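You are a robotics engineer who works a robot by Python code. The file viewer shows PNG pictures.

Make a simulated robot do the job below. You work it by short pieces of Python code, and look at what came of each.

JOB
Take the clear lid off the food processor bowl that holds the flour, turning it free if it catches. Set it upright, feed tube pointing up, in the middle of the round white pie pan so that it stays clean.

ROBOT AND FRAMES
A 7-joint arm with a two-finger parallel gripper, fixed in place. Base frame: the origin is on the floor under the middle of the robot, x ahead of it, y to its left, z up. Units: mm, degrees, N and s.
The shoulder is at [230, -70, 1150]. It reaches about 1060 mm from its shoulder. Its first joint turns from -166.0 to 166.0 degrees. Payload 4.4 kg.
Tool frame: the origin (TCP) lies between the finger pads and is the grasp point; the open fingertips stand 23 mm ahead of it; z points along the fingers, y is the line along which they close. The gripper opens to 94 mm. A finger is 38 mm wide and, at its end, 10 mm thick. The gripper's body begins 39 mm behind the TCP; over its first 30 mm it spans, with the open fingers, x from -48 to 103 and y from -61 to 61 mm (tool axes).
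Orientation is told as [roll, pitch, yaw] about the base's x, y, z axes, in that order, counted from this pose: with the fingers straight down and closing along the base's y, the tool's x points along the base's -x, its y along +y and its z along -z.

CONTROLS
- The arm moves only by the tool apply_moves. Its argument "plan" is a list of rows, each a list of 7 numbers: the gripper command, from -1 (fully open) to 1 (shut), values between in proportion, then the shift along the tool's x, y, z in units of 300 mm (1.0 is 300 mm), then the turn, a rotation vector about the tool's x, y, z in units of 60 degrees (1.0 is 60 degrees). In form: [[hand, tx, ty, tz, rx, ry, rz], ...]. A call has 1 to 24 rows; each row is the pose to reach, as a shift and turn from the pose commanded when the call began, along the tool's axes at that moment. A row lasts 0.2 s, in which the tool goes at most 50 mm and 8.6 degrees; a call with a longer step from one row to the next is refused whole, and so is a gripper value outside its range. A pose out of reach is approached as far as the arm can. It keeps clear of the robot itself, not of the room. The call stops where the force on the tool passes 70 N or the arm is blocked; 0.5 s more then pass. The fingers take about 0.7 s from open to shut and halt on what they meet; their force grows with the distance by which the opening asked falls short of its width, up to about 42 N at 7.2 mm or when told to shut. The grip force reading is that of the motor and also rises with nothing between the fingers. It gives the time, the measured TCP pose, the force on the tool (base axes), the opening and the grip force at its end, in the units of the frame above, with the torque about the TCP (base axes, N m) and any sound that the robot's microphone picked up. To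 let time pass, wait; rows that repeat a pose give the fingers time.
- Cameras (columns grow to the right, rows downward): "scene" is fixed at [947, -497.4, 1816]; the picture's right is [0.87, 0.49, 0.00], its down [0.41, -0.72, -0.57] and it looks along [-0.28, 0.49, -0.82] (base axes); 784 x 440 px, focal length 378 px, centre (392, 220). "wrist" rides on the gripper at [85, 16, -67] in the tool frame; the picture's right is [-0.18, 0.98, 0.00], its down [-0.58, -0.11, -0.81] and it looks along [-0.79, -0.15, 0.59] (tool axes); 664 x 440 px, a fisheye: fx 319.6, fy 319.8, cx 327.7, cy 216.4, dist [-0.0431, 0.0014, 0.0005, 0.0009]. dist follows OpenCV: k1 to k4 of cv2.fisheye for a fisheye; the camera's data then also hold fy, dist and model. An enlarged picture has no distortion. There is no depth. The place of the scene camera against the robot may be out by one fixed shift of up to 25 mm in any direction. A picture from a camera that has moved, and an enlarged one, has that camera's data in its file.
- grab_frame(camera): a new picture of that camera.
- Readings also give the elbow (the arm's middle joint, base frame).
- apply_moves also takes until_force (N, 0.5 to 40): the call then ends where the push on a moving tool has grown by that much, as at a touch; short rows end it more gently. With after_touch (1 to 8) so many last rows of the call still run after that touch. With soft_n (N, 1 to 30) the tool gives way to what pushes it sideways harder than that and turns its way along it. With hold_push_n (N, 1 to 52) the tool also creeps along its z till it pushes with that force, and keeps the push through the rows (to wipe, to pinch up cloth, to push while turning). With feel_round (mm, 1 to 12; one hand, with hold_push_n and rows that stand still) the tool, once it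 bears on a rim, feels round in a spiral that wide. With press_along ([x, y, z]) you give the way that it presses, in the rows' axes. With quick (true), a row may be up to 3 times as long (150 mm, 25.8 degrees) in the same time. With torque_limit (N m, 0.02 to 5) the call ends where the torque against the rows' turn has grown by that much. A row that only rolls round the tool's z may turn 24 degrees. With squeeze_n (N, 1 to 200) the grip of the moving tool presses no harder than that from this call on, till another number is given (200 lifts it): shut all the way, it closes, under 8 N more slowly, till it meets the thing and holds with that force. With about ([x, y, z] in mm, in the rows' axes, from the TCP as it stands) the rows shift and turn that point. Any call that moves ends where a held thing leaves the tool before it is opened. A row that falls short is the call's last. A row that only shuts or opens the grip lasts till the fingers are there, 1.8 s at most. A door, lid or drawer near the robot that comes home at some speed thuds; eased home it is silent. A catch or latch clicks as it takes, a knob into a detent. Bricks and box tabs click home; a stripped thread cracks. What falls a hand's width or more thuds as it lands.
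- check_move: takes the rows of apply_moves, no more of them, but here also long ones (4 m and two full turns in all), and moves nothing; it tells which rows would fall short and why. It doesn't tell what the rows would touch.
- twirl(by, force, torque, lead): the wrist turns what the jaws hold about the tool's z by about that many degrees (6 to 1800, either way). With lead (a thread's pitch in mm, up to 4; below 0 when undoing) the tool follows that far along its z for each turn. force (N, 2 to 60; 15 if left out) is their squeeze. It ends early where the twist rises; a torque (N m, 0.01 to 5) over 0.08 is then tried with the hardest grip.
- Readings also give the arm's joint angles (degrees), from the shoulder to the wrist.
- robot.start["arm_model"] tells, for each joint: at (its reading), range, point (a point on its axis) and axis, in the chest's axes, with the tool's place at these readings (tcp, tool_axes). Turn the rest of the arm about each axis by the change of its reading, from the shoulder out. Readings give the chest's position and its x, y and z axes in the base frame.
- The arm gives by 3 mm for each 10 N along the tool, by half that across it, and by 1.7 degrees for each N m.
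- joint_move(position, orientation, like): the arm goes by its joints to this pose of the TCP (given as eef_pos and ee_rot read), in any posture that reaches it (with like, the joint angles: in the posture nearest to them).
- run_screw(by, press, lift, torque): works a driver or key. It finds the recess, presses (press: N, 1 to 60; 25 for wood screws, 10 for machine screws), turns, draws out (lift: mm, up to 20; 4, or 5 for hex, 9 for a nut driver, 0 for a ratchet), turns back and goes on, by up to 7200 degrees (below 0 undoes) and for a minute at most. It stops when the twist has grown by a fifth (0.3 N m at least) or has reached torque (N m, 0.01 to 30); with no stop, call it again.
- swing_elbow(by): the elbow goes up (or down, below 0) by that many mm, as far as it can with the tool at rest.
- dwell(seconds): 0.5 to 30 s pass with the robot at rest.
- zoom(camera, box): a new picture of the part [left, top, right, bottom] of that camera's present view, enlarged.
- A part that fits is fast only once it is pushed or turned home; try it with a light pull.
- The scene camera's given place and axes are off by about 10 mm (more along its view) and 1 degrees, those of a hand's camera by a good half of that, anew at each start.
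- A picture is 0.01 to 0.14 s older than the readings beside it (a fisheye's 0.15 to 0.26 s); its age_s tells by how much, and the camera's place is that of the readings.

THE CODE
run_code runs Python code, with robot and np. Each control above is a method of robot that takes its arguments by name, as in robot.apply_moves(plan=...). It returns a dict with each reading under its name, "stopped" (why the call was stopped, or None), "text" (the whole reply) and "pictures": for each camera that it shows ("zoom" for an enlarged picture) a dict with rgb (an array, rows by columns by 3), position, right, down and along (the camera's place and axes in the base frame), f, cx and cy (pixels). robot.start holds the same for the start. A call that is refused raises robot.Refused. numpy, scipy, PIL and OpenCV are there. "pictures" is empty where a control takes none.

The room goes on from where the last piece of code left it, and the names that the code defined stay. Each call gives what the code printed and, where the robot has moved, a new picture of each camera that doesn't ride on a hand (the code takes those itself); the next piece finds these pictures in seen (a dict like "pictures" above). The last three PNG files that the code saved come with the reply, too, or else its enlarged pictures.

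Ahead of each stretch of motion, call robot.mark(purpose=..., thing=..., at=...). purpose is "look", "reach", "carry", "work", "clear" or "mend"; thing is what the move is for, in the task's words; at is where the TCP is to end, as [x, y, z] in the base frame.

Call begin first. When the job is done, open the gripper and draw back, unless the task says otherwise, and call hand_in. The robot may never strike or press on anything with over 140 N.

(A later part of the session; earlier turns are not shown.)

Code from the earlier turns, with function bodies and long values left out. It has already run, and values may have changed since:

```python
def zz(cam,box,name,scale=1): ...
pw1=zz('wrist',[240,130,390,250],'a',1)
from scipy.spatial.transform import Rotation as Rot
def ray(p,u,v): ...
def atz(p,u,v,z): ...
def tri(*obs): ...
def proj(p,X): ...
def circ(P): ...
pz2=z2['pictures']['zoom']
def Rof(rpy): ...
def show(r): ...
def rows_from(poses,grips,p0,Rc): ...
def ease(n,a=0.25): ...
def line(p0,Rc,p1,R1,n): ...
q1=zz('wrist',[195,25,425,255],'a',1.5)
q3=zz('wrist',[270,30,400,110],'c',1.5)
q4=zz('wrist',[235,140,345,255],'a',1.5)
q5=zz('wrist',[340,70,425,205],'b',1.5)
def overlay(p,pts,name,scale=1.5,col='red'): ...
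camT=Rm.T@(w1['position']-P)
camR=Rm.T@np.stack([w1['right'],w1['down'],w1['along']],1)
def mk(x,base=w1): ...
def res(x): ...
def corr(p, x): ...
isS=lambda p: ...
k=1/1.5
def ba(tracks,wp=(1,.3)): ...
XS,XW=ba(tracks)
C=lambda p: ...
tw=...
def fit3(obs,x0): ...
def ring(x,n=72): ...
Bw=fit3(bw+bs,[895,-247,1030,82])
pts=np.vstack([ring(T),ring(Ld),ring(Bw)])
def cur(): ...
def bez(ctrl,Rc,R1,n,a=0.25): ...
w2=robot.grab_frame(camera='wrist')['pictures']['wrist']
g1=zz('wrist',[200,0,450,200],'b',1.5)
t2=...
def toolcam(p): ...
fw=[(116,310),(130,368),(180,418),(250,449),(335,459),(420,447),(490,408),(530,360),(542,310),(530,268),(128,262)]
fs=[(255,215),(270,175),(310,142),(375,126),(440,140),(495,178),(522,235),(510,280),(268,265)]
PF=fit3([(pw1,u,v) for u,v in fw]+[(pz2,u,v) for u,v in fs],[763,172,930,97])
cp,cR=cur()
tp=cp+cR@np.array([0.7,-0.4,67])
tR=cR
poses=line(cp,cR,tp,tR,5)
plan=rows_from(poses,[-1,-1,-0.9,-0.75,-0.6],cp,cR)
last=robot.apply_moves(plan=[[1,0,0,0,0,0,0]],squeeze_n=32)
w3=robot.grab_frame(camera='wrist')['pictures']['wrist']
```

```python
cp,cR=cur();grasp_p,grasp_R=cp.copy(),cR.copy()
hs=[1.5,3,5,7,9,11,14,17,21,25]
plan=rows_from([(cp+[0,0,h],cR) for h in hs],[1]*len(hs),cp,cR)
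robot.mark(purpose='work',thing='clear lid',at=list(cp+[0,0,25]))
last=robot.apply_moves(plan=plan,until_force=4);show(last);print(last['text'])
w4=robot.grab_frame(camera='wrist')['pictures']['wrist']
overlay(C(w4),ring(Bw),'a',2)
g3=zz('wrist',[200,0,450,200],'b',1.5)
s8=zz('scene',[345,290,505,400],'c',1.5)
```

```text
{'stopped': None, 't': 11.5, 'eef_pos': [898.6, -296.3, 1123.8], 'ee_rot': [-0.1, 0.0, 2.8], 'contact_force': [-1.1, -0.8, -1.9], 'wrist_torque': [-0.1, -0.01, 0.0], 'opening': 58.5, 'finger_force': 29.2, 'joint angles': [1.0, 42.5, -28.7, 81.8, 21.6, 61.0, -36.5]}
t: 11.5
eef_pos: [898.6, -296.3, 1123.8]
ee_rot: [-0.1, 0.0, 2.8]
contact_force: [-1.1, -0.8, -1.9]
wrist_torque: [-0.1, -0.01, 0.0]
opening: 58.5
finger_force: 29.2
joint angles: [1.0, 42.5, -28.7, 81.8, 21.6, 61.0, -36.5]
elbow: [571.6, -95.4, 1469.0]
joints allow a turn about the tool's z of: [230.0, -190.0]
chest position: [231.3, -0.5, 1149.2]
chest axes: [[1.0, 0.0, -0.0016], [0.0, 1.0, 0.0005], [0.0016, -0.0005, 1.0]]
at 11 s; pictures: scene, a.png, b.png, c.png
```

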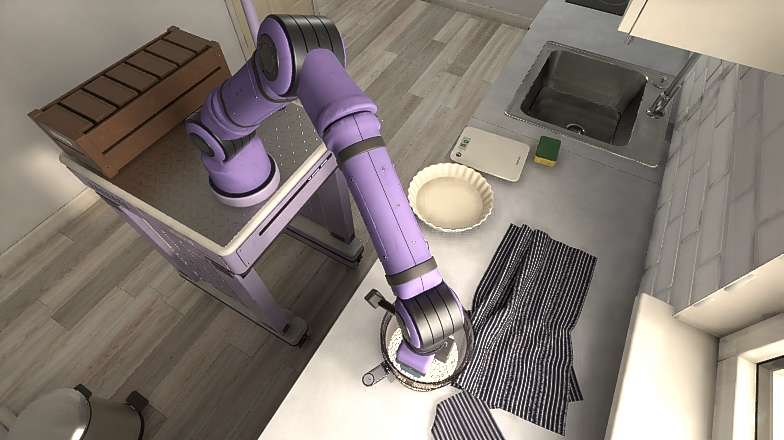

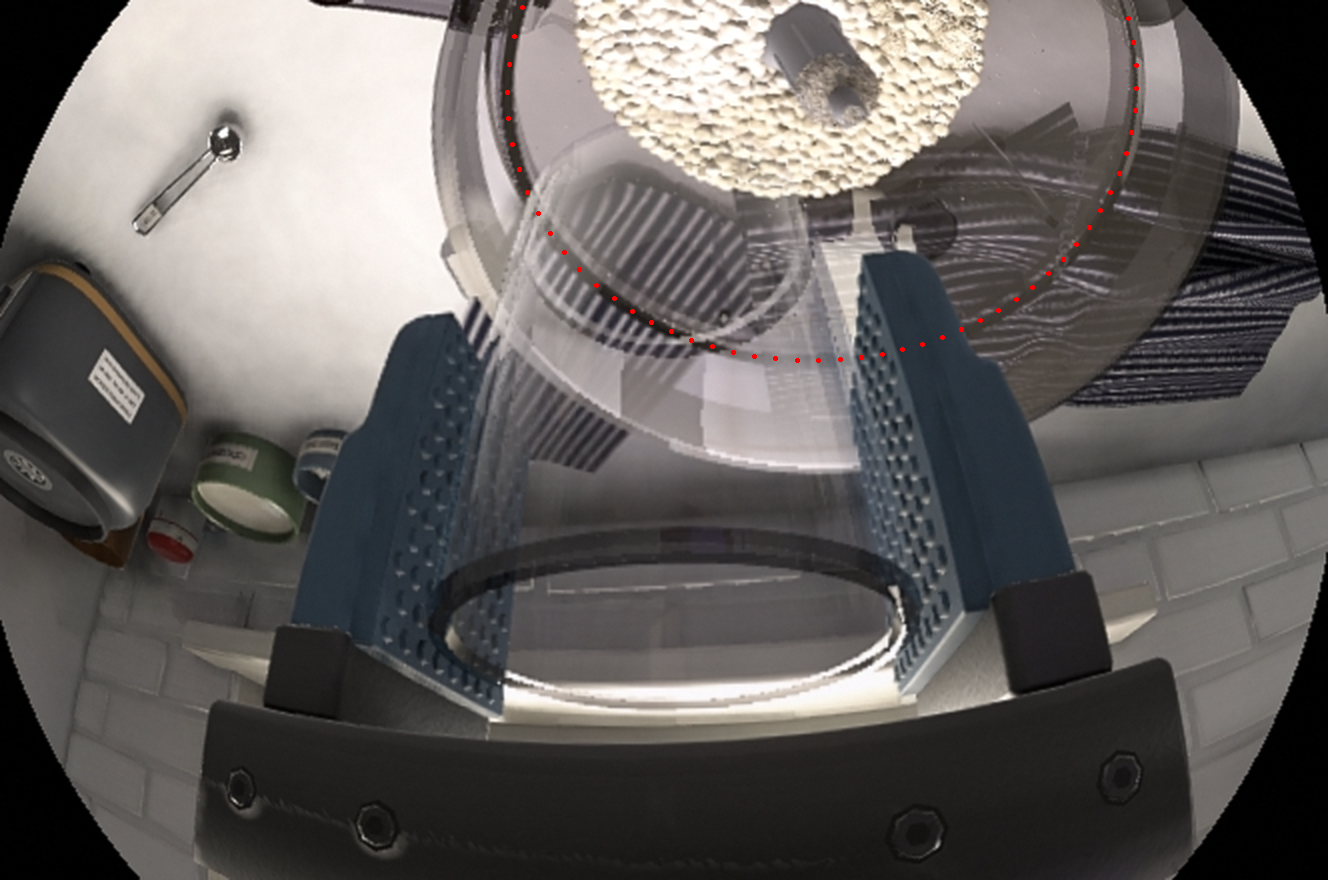

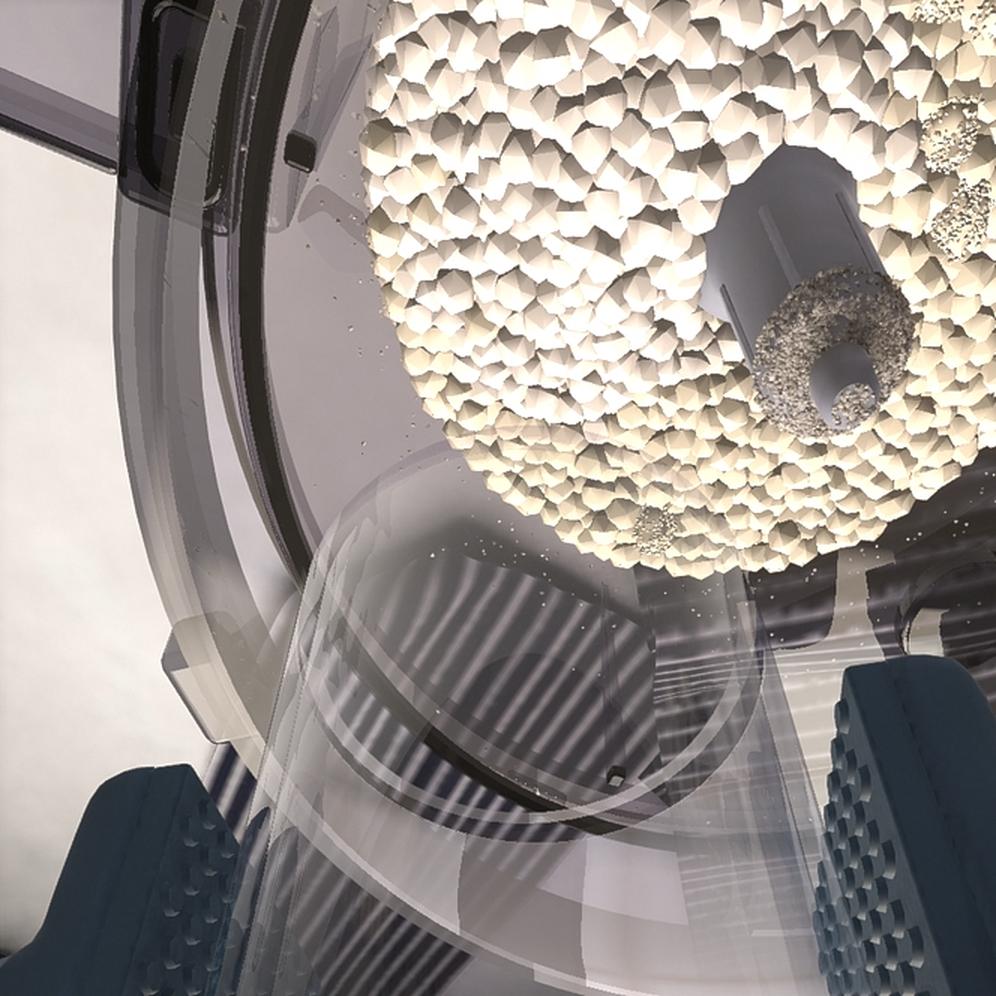

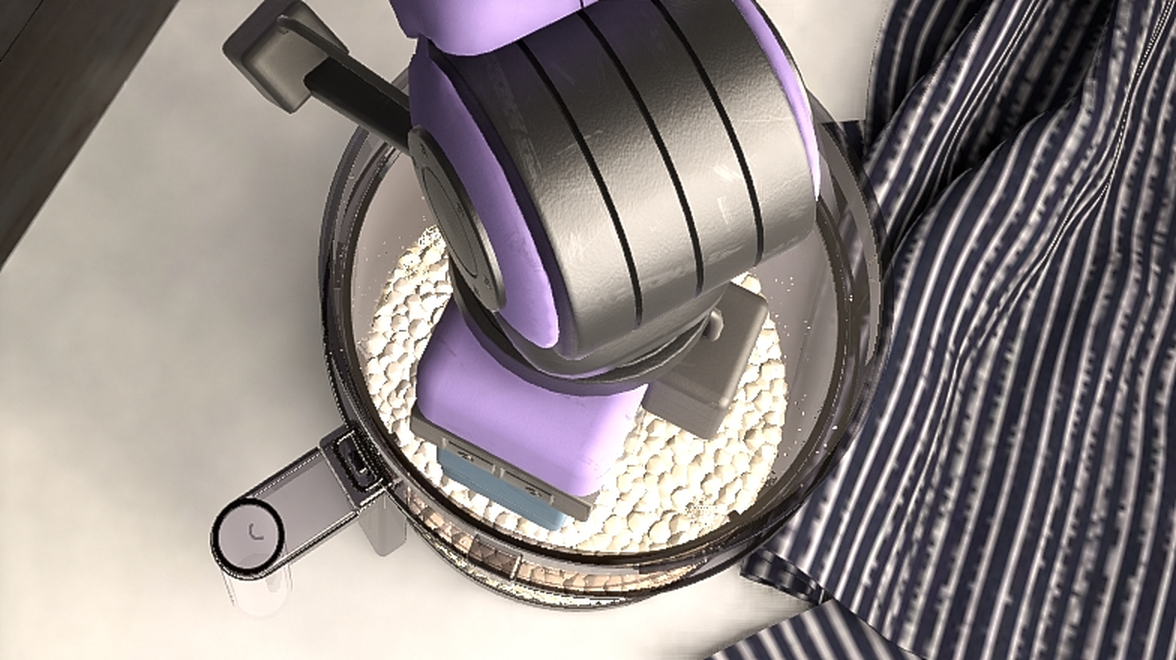

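```python
rw=[(50,350),(75,435),(170,505),(335,538),(470,517),(570,455),(601,365),(560,275),(470,218),(335,192),(215,203),(100,258)]
rs=[(226,200),(250,125),(310,88),(390,73),(470,92),(535,143),(567,222),(545,285),(480,330),(395,342),(310,320),(245,262)]
PR=fit3([(pw1,u,v) for u,v in rw]+[(pz2,u,v) for u,v in rs],[763,172,965,112])
for z in range(1018,1036,3):
    print(z,[round(np.linalg.norm(atz(C(q3),u*k,v*k,z)[:2]-[895.3,-247]),1) for u,v in [(430,443),(200,490),(20,580),(700,505),(850,595)]])
overlay(C(pz2),np.vstack([ring(PF),ring(PR)]),'a',1.5);overlay(C(pw1),np.vstack([ring(PF),ring(PR)]),'b',1.5)
for z in (48,50,52,54):print(z,atz(toolcam(w4),923/2,229/2,z).round(1),circ([atz(toolcam(w4),u/2,v/2,z) for u,v in [(1240,100),(1222,215),(1160,322),(1060,405),(820,472),(700,461),(590,412),(450,190),(432,110),(440,40)]]))
```

```text
[765.4 174.  956.9 120.1] tilt [ 0.5 -0.1] rms 1.29
1018 [np.float64(90.2), np.float64(89.6), np.float64(91.4), np.float64(89.2), np.float64(89.7)]
1021 [np.float64(91.6), np.float64(90.9), np.float64(92.3), np.float64(90.5), np.float64(90.6)]
1024 [np.float64(93.0), np.float64(92.2), np.float64(93.2), np.float64(91.7), np.float64(91.6)]
1027 [np.float64(94.4), np.float64(93.5), np.float64(94.1), np.float64(93.0), np.float64(92.6)]
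1030 [np.float64(95.8), np.float64(94.8), np.float64(95.1), np.float64(94.3), np.float64(93.6)]
1033 [np.float64(97.2), np.float64(96.1), np.float64(96.1), np.float64(95.6), np.float64(94.6)]
48 [ 3.2 48.6 48. ] (array([ 5.2, 44.8]), np.float64(84.8), np.float64(1.0))
50 [ 1.7 49.4 50. ] (array([ 3.7, 45.6]), np.float64(86.6), np.float64(1.02))
52 [ 0.2 50.2 52. ] (array([ 2.2, 46.3]), np.float64(88.4), np.float64(1.05))
54 [-1.4 51.  54. ] (array([ 0.7, 47. ]), np.float64(90.2), np.float64(1.07))
at 11 s; pictures: a.png, b.png
```

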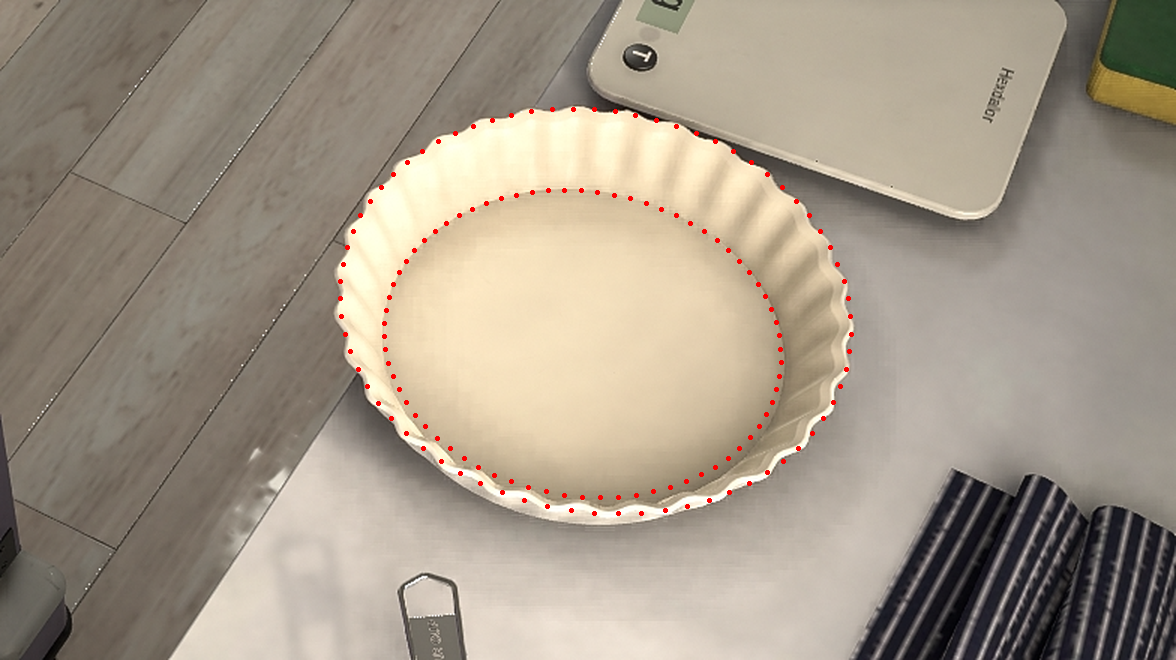

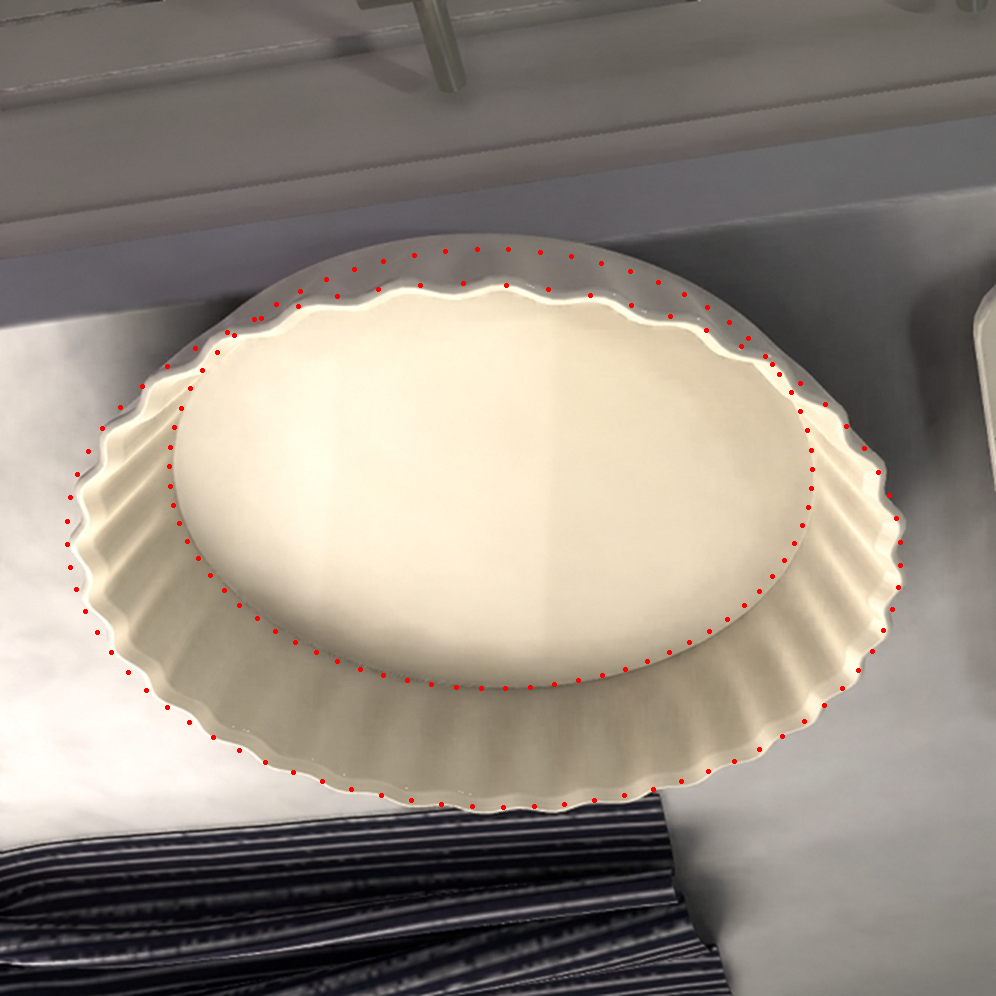

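```python
cp,cR=cur();tR=cR
lidT=np.array([1,47.5,0])
tp=np.array([764,175,1058.])-tR@lidT
poses=bez([cp,cp+[0,0,110],[tp[0],tp[1],1185],tp],cR,tR,20,0.3)
print([(int(np.linalg.norm(p[:2]-cp[:2])),int(p[2]-78)) for p,_ in poses])
plan=rows_from(poses,[1]*20,cp,cR)
print(robot.check_move(plan=plan)['text'])
robot.mark(purpose='carry',thing='clear lid',at=list(tp))
last=robot.apply_moves(plan=plan);show(last);print(tp)
w5=robot.grab_frame(camera='wrist')['pictures']['wrist']
overlay(C(w5),np.vstack([ring(PF),ring(PR)]),'a',2)
g4=zz('wrist',[180,0,620,260],'b',1.5)
s9=zz('scene',[385,130,515,245],'c',1.5)
```

```text
[(0, 1048), (1, 1057), (9, 1071), (26, 1084), (52, 1095), (85, 1102), (122, 1106), (159, 1106), (195, 1104), (232, 1100), (269, 1093), (305, 1085), (340, 1073), (374, 1059), (403, 1042), (424, 1024), (437, 1006), (442, 992), (443, 983), (443, 980)]
every row is in reach
{'stopped': None, 't': 16.1, 'eef_pos': [769.1, 127.8, 1059.7], 'ee_rot': [-0.2, 0.0, 2.6], 'contact_force': [0.2, -0.3, -0.8], 'wrist_torque': [-0.06, -0.03, -0.02], 'opening': 58.5, 'finger_force': 28.9, 'joint angles': [-39.7, 33.3, -25.2, 109.1, 20.2, 42.0, 0.3]}
[ 767.31916667  127.60563051 1058.0829031 ]
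at 16 s; pictures: scene, a.png, b.png, c.png
```

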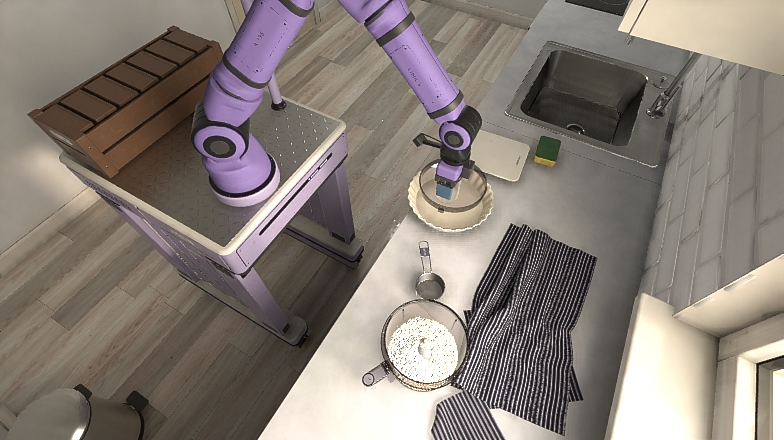

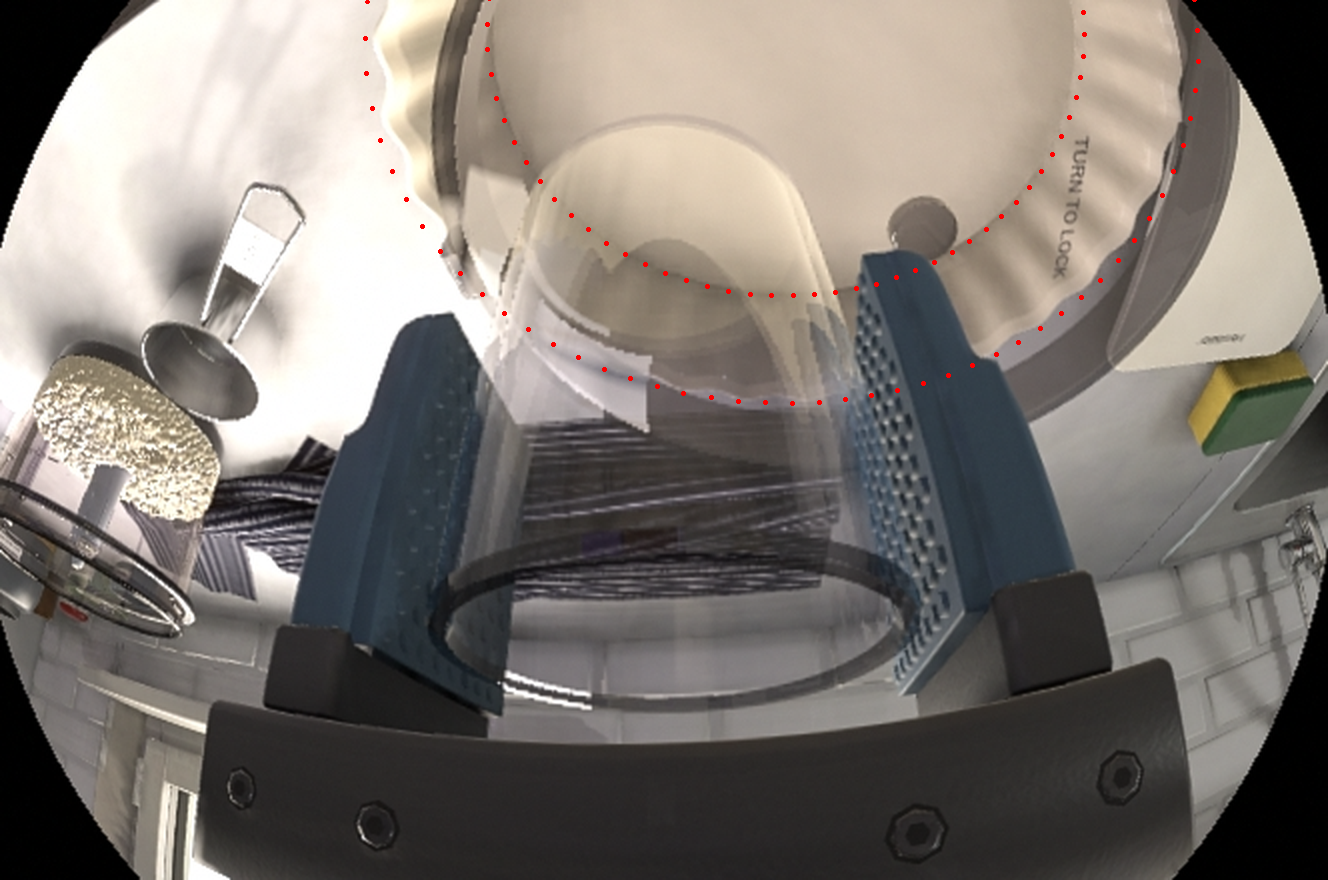

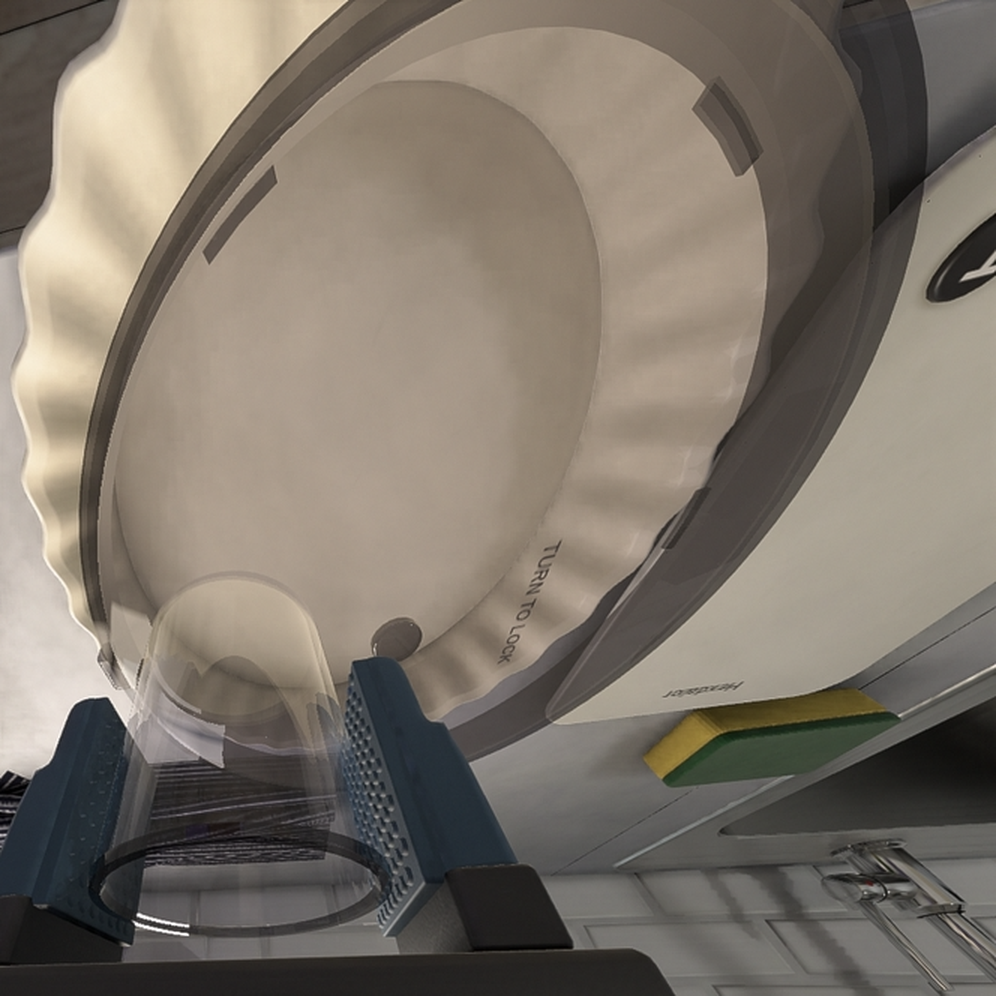

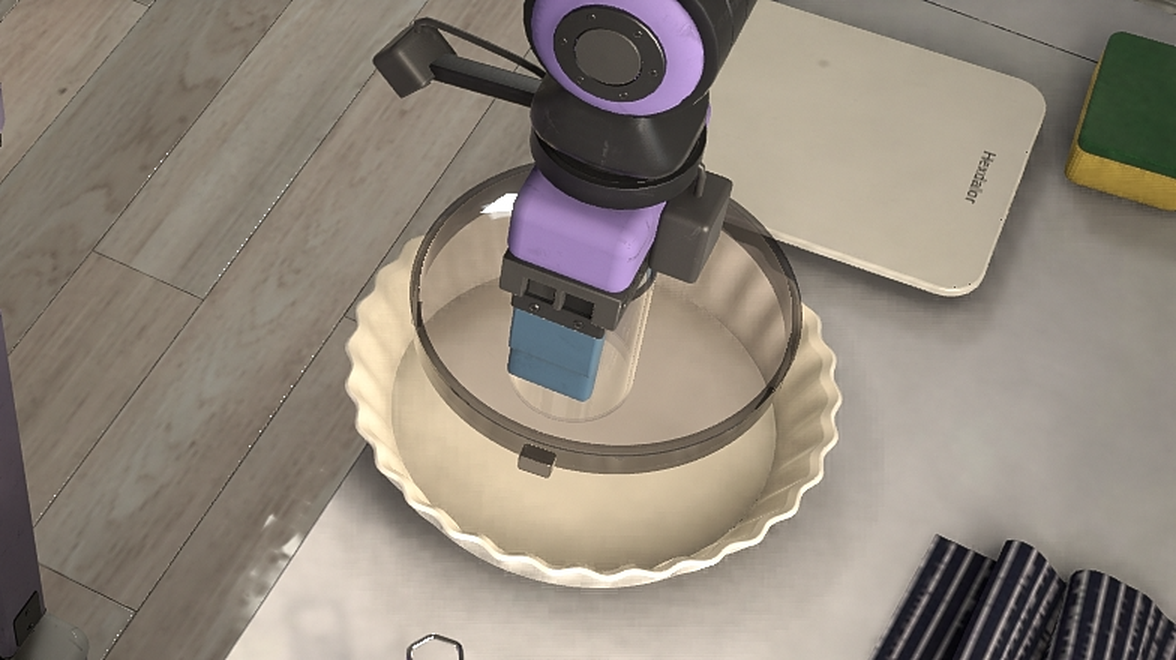

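```python
fg=[(420,80),(500,104),(570,180),(601,300),(585,430),(540,530),(450,635),(290,688),(155,615),(118,510)]
PF2=fit3([(g4,u*k,v*k) for u,v in fg]+[(pz2,u,v) for u,v in fs],[763,172,930,97])
lg=[(927,100),(915,260),(860,415),(750,560),(620,680),(480,752)]
lg2=[(350,0),(230,120),(140,270),(82,450),(85,590)]
lsn=[(411,290),(425,235),(470,190),(530,163),(760,222),(795,275),(802,325)]
L2=fit3([(g4,u*k,v*k) for u,v in lg+lg2]+[(s9,u*k,v*k) for u,v in lsn],[763,172,1005,91])
for z in (920,922,924,926):print(z,circ([atz(C(g4),u*k,v*k,z) for u,v in fg]),circ([atz(C(pz2),u,v,z) for u,v in fs]))
for z in (1002,1004,1006,1008):print(z,circ([atz(C(g4),u*k,v*k,z) for u,v in lg+lg2]),circ([atz(C(s9),u*k,v*k,z) for u,v in lsn]))
for z in (978,981,984,987):print(z,circ([atz(C(s9),u*k,v*k,z) for u,v in [(418,355),(450,408),(500,448),(570,469),(630,474),(700,458),(760,418),(792,368)]]))
```

```text
[765.2 169.9 925.8  93.7] tilt [ 0.9 -2.9] rms 1.77
[ 764.1  179.6 1003.2   92.7] tilt [0.7 0.6] rms 2.17
920 (array([768.6, 174.3]), np.float64(95.8), np.float64(0.98)) (array([762.3, 176.2]), np.float64(96.2), np.float64(0.87))
922 (array([767.8, 173.9]), np.float64(94.8), np.float64(0.97)) (array([762.7, 174.7]), np.float64(96.0), np.float64(0.87))
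924 (array([767. , 173.5]), np.float64(93.8), np.float64(0.96)) (array([763.2, 173.2]), np.float64(95.7), np.float64(0.87))
926 (array([766.2, 173.1]), np.float64(92.7), np.float64(0.95)) (array([763.6, 171.7]), np.float64(95.5), np.float64(0.87))
1002 (array([765.6, 178.6]), np.float64(92.6), np.float64(0.97)) (array([761.3, 182.7]), np.float64(93.5), np.float64(0.34))
1004 (array([764.2, 177.8]), np.float64(90.8), np.float64(0.96)) (array([761.8, 181. ]), np.float64(93.2), np.float64(0.34))
1006 (array([762.8, 177. ]), np.float64(89.0), np.float64(0.94)) (array([762.3, 179.4]), np.float64(93.0), np.float64(0.34))
1008 (array([761.4, 176.2]), np.float64(87.2), np.float64(0.92)) (array([762.7, 177.7]), np.float64(92.8), np.float64(0.34))
978 (array([758.4, 189.9]), np.float64(94.1), np.float64(0.79))
981 (array([759.1, 187.5]), np.float64(93.7), np.float64(0.78))
984 (array([759.8, 185. ]), np.float64(93.4), np.float64(0.78))
987 (array([760.5, 182.6]), np.float64(93.1), np.float64(0.78))
at 16 s; pictures: none, as the robot has not moved
```

```python
cp,cR=cur()
ds=[12,24,36,46,50,53,55,57,58.5,60,61.5,63,64.5,66,68]
poses=[(cp+np.array([2,-3.7,0])*min(1,d/36)+[0,0,-d],cR) for d in ds]
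plan=rows_from(poses,[1]*len(ds),cp,cR)
robot.mark(purpose='carry',thing='clear lid',at=list(cp+[2,-3.7,-59]))
last=robot.apply_moves(plan=plan,until_force=2.5);show(last);print(last['text'])
w6=robot.grab_frame(camera='wrist')['pictures']['wrist']
overlay(C(w6),ring(PF)[:1],'a',2)
g5=zz('wrist',[180,0,620,260],'b',1.5)
s10=zz('scene',[385,150,515,240],'c',1.5)
```

```text
{'stopped': "stopped in row 14: the force on the tool changed by as much as was asked; the commanded pose now lies on the row's line, as far along as the tool got", 't': 20.4, 'eef_pos': [772.2, 124.6, 997.9], 'ee_rot': [-0.1, 0.0, 2.6], 'contact_force': [0.3, 0.8, -1.9], 'wrist_torque': [-0.04, -0.03, 0.0], 'opening': 58.5, 'finger_force': 29.0, 'joint angles': [-37.1, 38.8, -22.5, 110.1, 24.0, 35.7, -3.3]}
t: 20.4
eef_pos: [772.2, 124.6, 997.9]
ee_rot: [-0.1, 0.0, 2.6]
contact_force: [0.3, 0.8, -1.9]
wrist_torque: [-0.04, -0.03, 0.0]
opening: 58.5
finger_force: 29.0
joint angles: [-37.1, 38.8, -22.5, 110.1, 24.0, 35.7, -3.3]
elbow: [495.6, 112.5, 1490.0]
joints allow a turn about the tool's z of: [210.0, -240.0]
chest position: [231.8, -0.0, 1150.0]
chest axes: [[1.0, 0.0, -0.0014], [0.0, 1.0, -0.0002], [0.0014, 0.0002, 1.0]]
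stopped in row 14: the force on the tool changed by as much as was asked; the commanded pose now lies on the row's line, as far along as the tool got
at 20 s; pictures: scene, a.png, b.png, c.png
```

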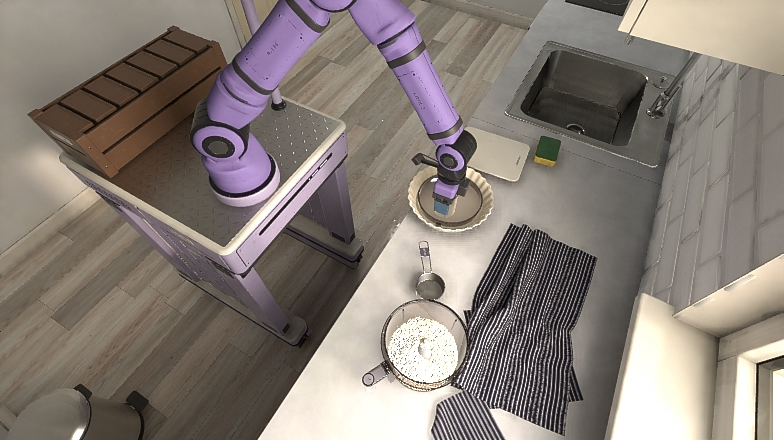

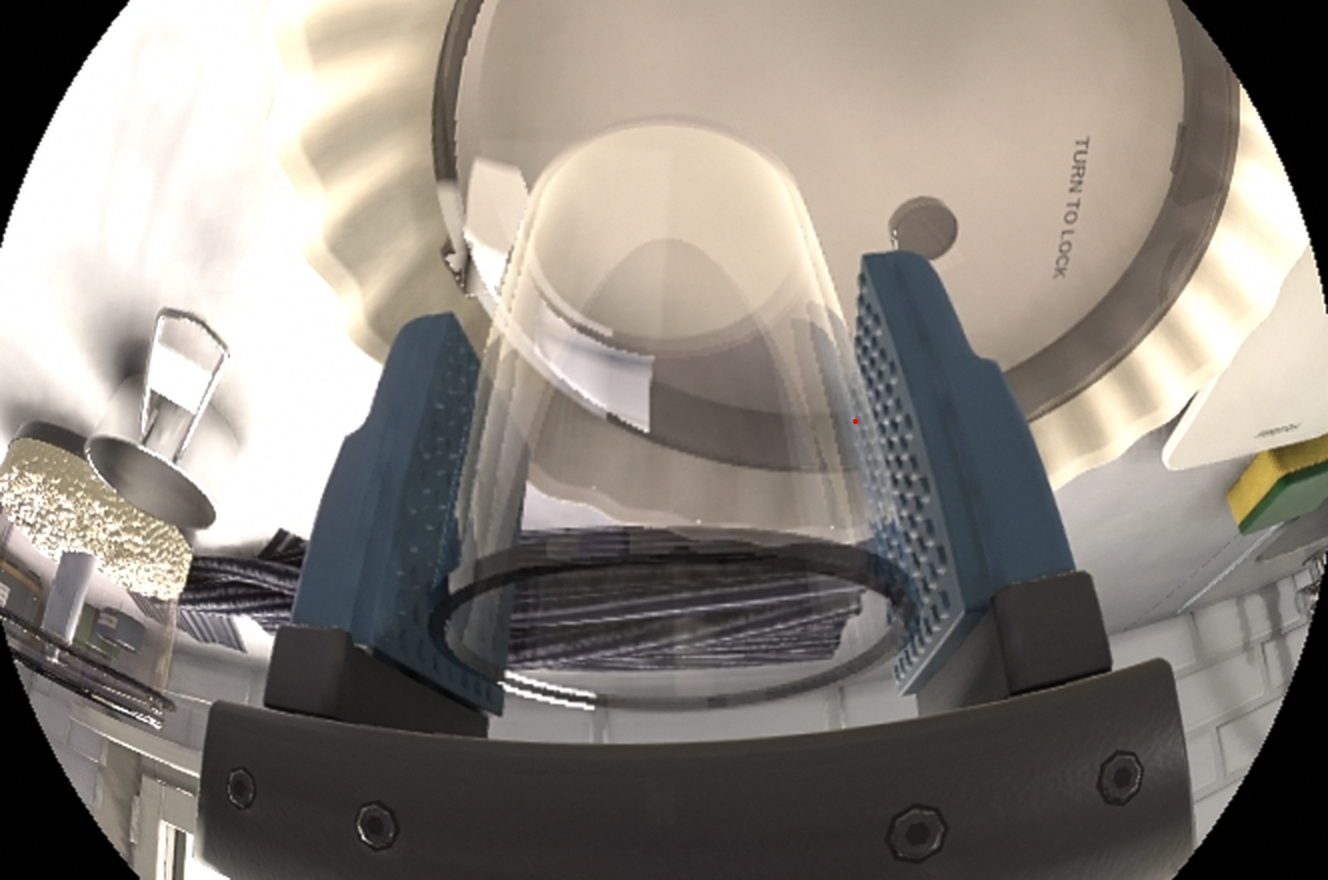

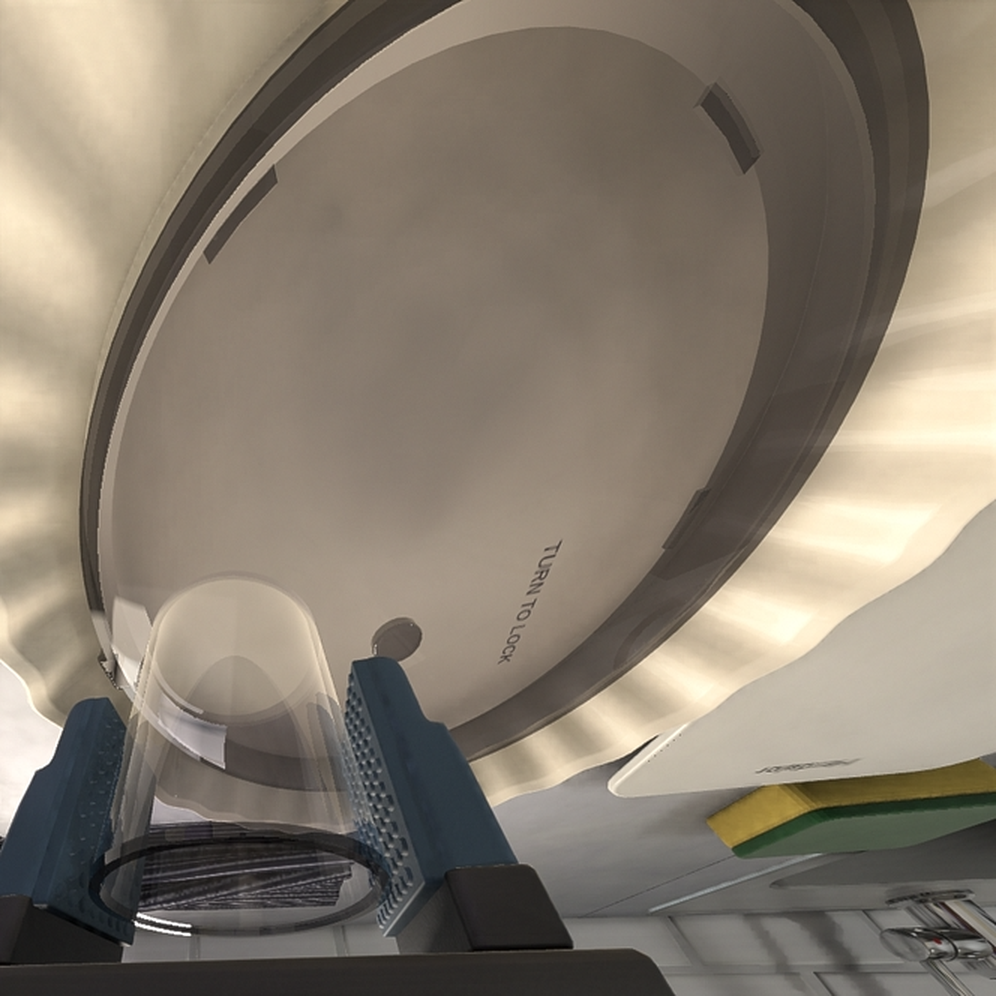

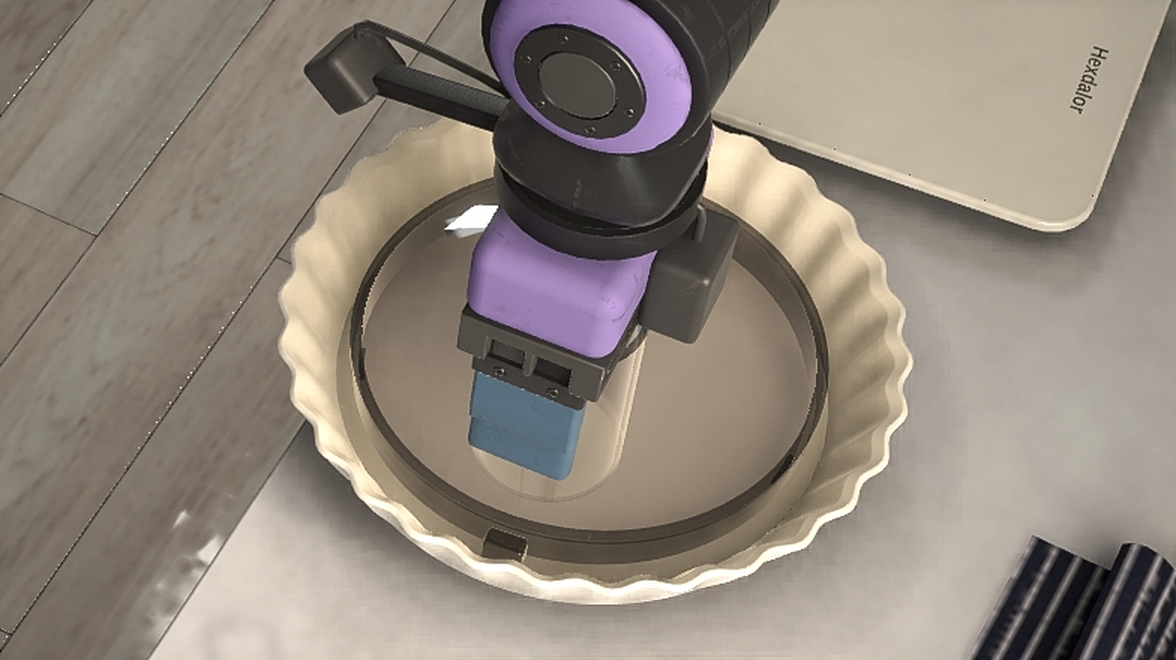

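```python
cp,cR=cur()
tp=cp+[-70,10,150]
robot.mark(purpose='clear',thing='clear lid',at=list(tp))
last=robot.apply_moves(plan=[[-1,0,0,0,0,0,0]]);show(last)
assert last['opening']>85
poses=bez([cp,cp+[0,0,80],cp+[0,0,125],tp],cR,cR,9,0.3)
last=robot.apply_moves(plan=rows_from(poses,[-1]*9,cp,cR));show(last);print(last['text'])
w7=robot.grab_frame(camera='wrist')['pictures']['wrist']
g6=zz('wrist',[230,0,490,220],'a',1.5)
s11=zz('scene',[385,145,515,255],'b',1.5)
s12=zz('scene',[345,270,505,410],'c',1)
```

```text
{'stopped': None, 't': 20.9, 'eef_pos': [772.4, 124.3, 997.9], 'ee_rot': [-0.1, 0.1, 2.6], 'contact_force': [0.6, 0.3, -0.1], 'wrist_torque': [-0.02, -0.02, 0.02], 'opening': 93.7, 'finger_force': 0.0, 'joint angles': [-37.1, 38.8, -22.5, 110.0, 24.0, 35.8, -3.3]}
{'stopped': None, 't': 23.3, 'eef_pos': [700.9, 135.5, 1147.0], 'ee_rot': [-0.1, 0.1, 2.6], 'contact_force': [0.3, 0.3, -0.4], 'wrist_torque': [0.04, 0.01, -0.01], 'opening': 93.7, 'finger_force': 0.1, 'joint angles': [-47.5, 20.1, -28.6, 115.6, 12.8, 47.3, 9.0]}
t: 23.3
eef_pos: [700.9, 135.5, 1147.0]
ee_rot: [-0.1, 0.1, 2.6]
contact_force: [0.3, 0.3, -0.4]
wrist_torque: [0.04, 0.01, -0.01]
opening: 93.7
finger_force: 0.1
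joint angles: [-47.5, 20.1, -28.6, 115.6, 12.8, 47.3, 9.0]
elbow: [376.5, 64.6, 1574.5]
joints allow a turn about the tool's z of: [210.0, -250.0]
chest position: [231.5, -0.2, 1150.0]
chest axes: [[1.0, 0.0, -0.0012], [0.0, 1.0, -0.0001], [0.0012, 0.0001, 1.0]]
at 23 s; pictures: scene, a.png, b.png, c.png
```

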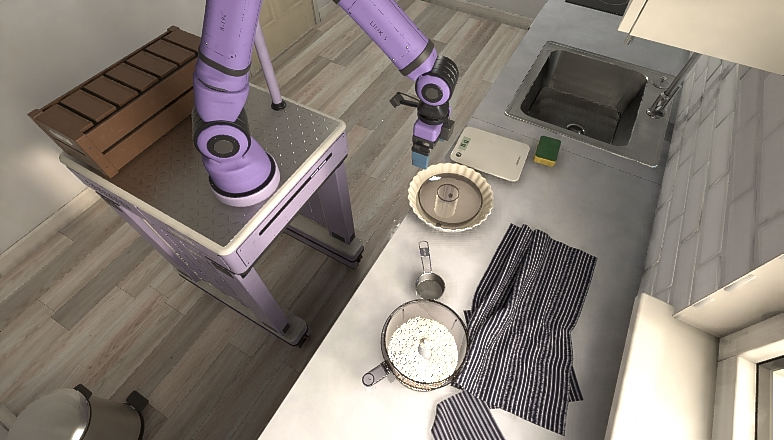

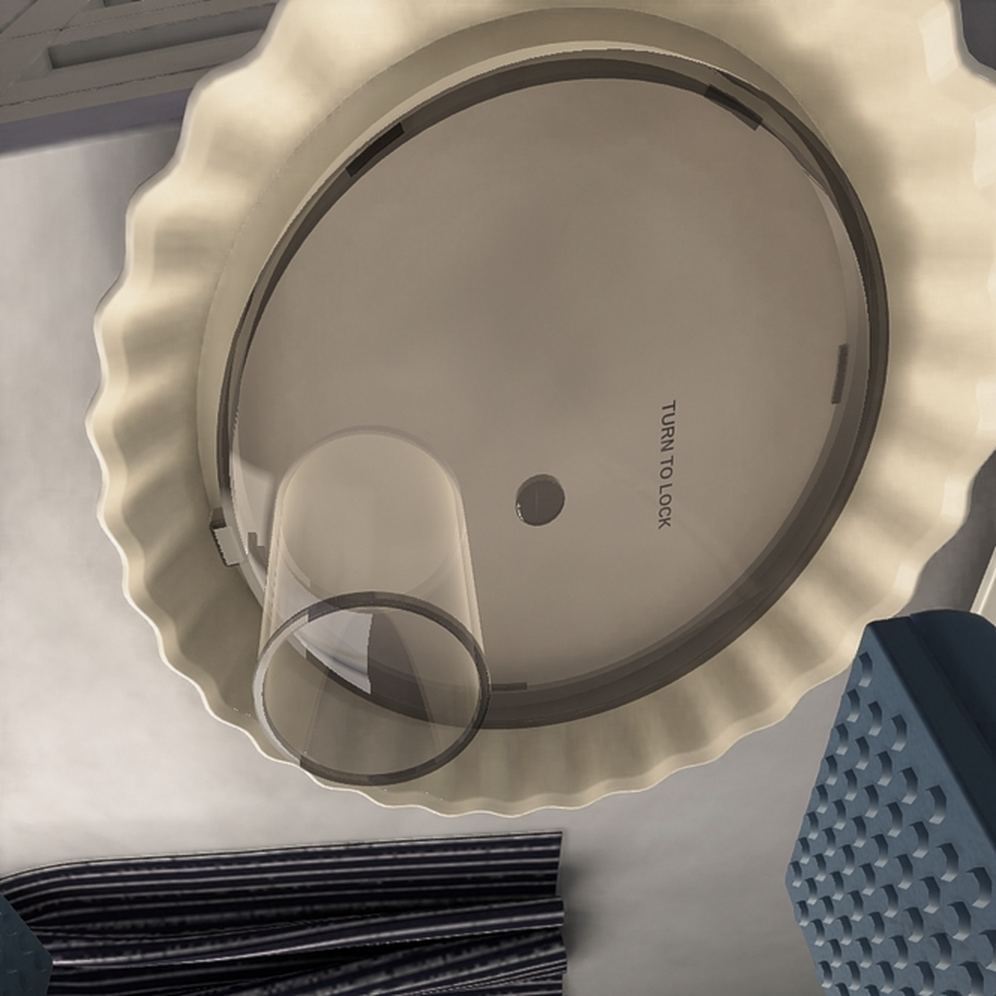

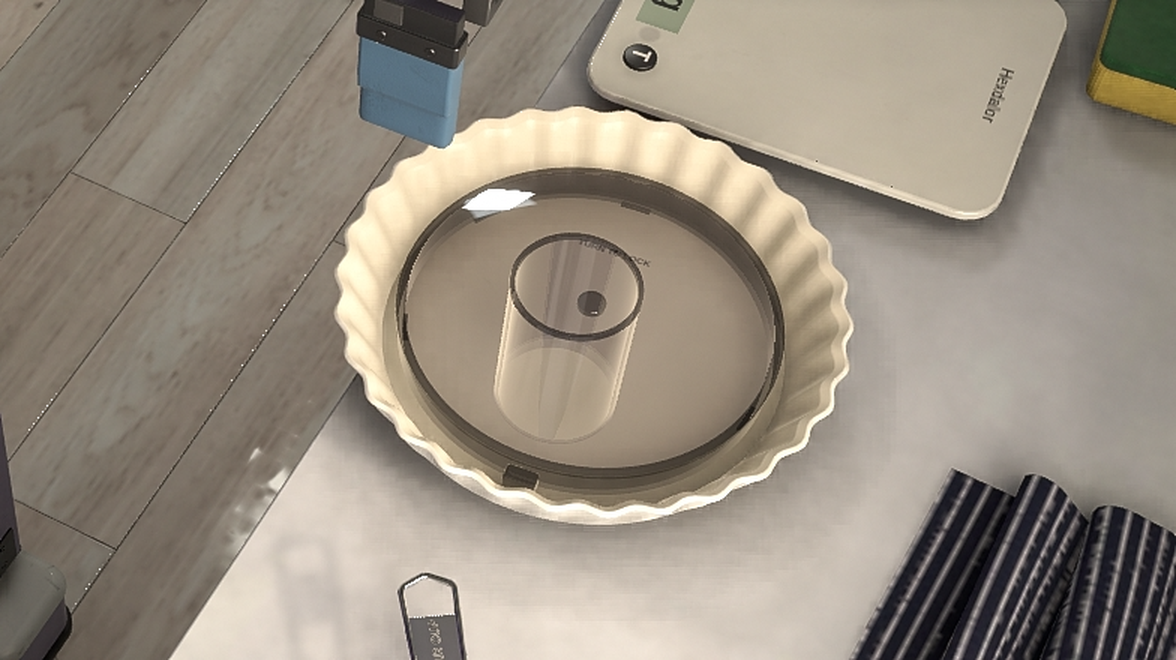

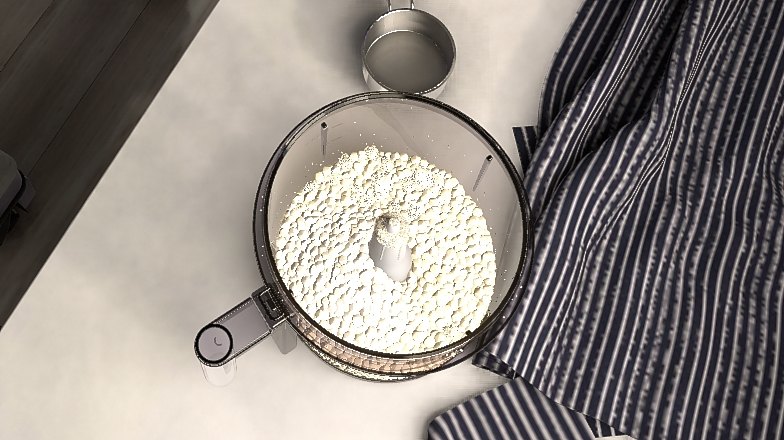

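```python
print('lid centre',tri((C(g6),540*k,500*k),(C(s11),592*k,303*k)),'tube top',tri((C(g6),372*k,690*k),(C(s11),577*k,287*k)),'pan',PR[:3].round(1))
```

```text
lid centre (array([763.7, 176. , 950.3]), [0.4, 0.4]) tube top (array([ 768.9,  128.3, 1017.8]), [1.0, 1.0]) pan [765.4 174.  956.9]
at 23 s; pictures: none, as the robot has not moved
```

Request:
hand_in()

```text
Handed in.
```

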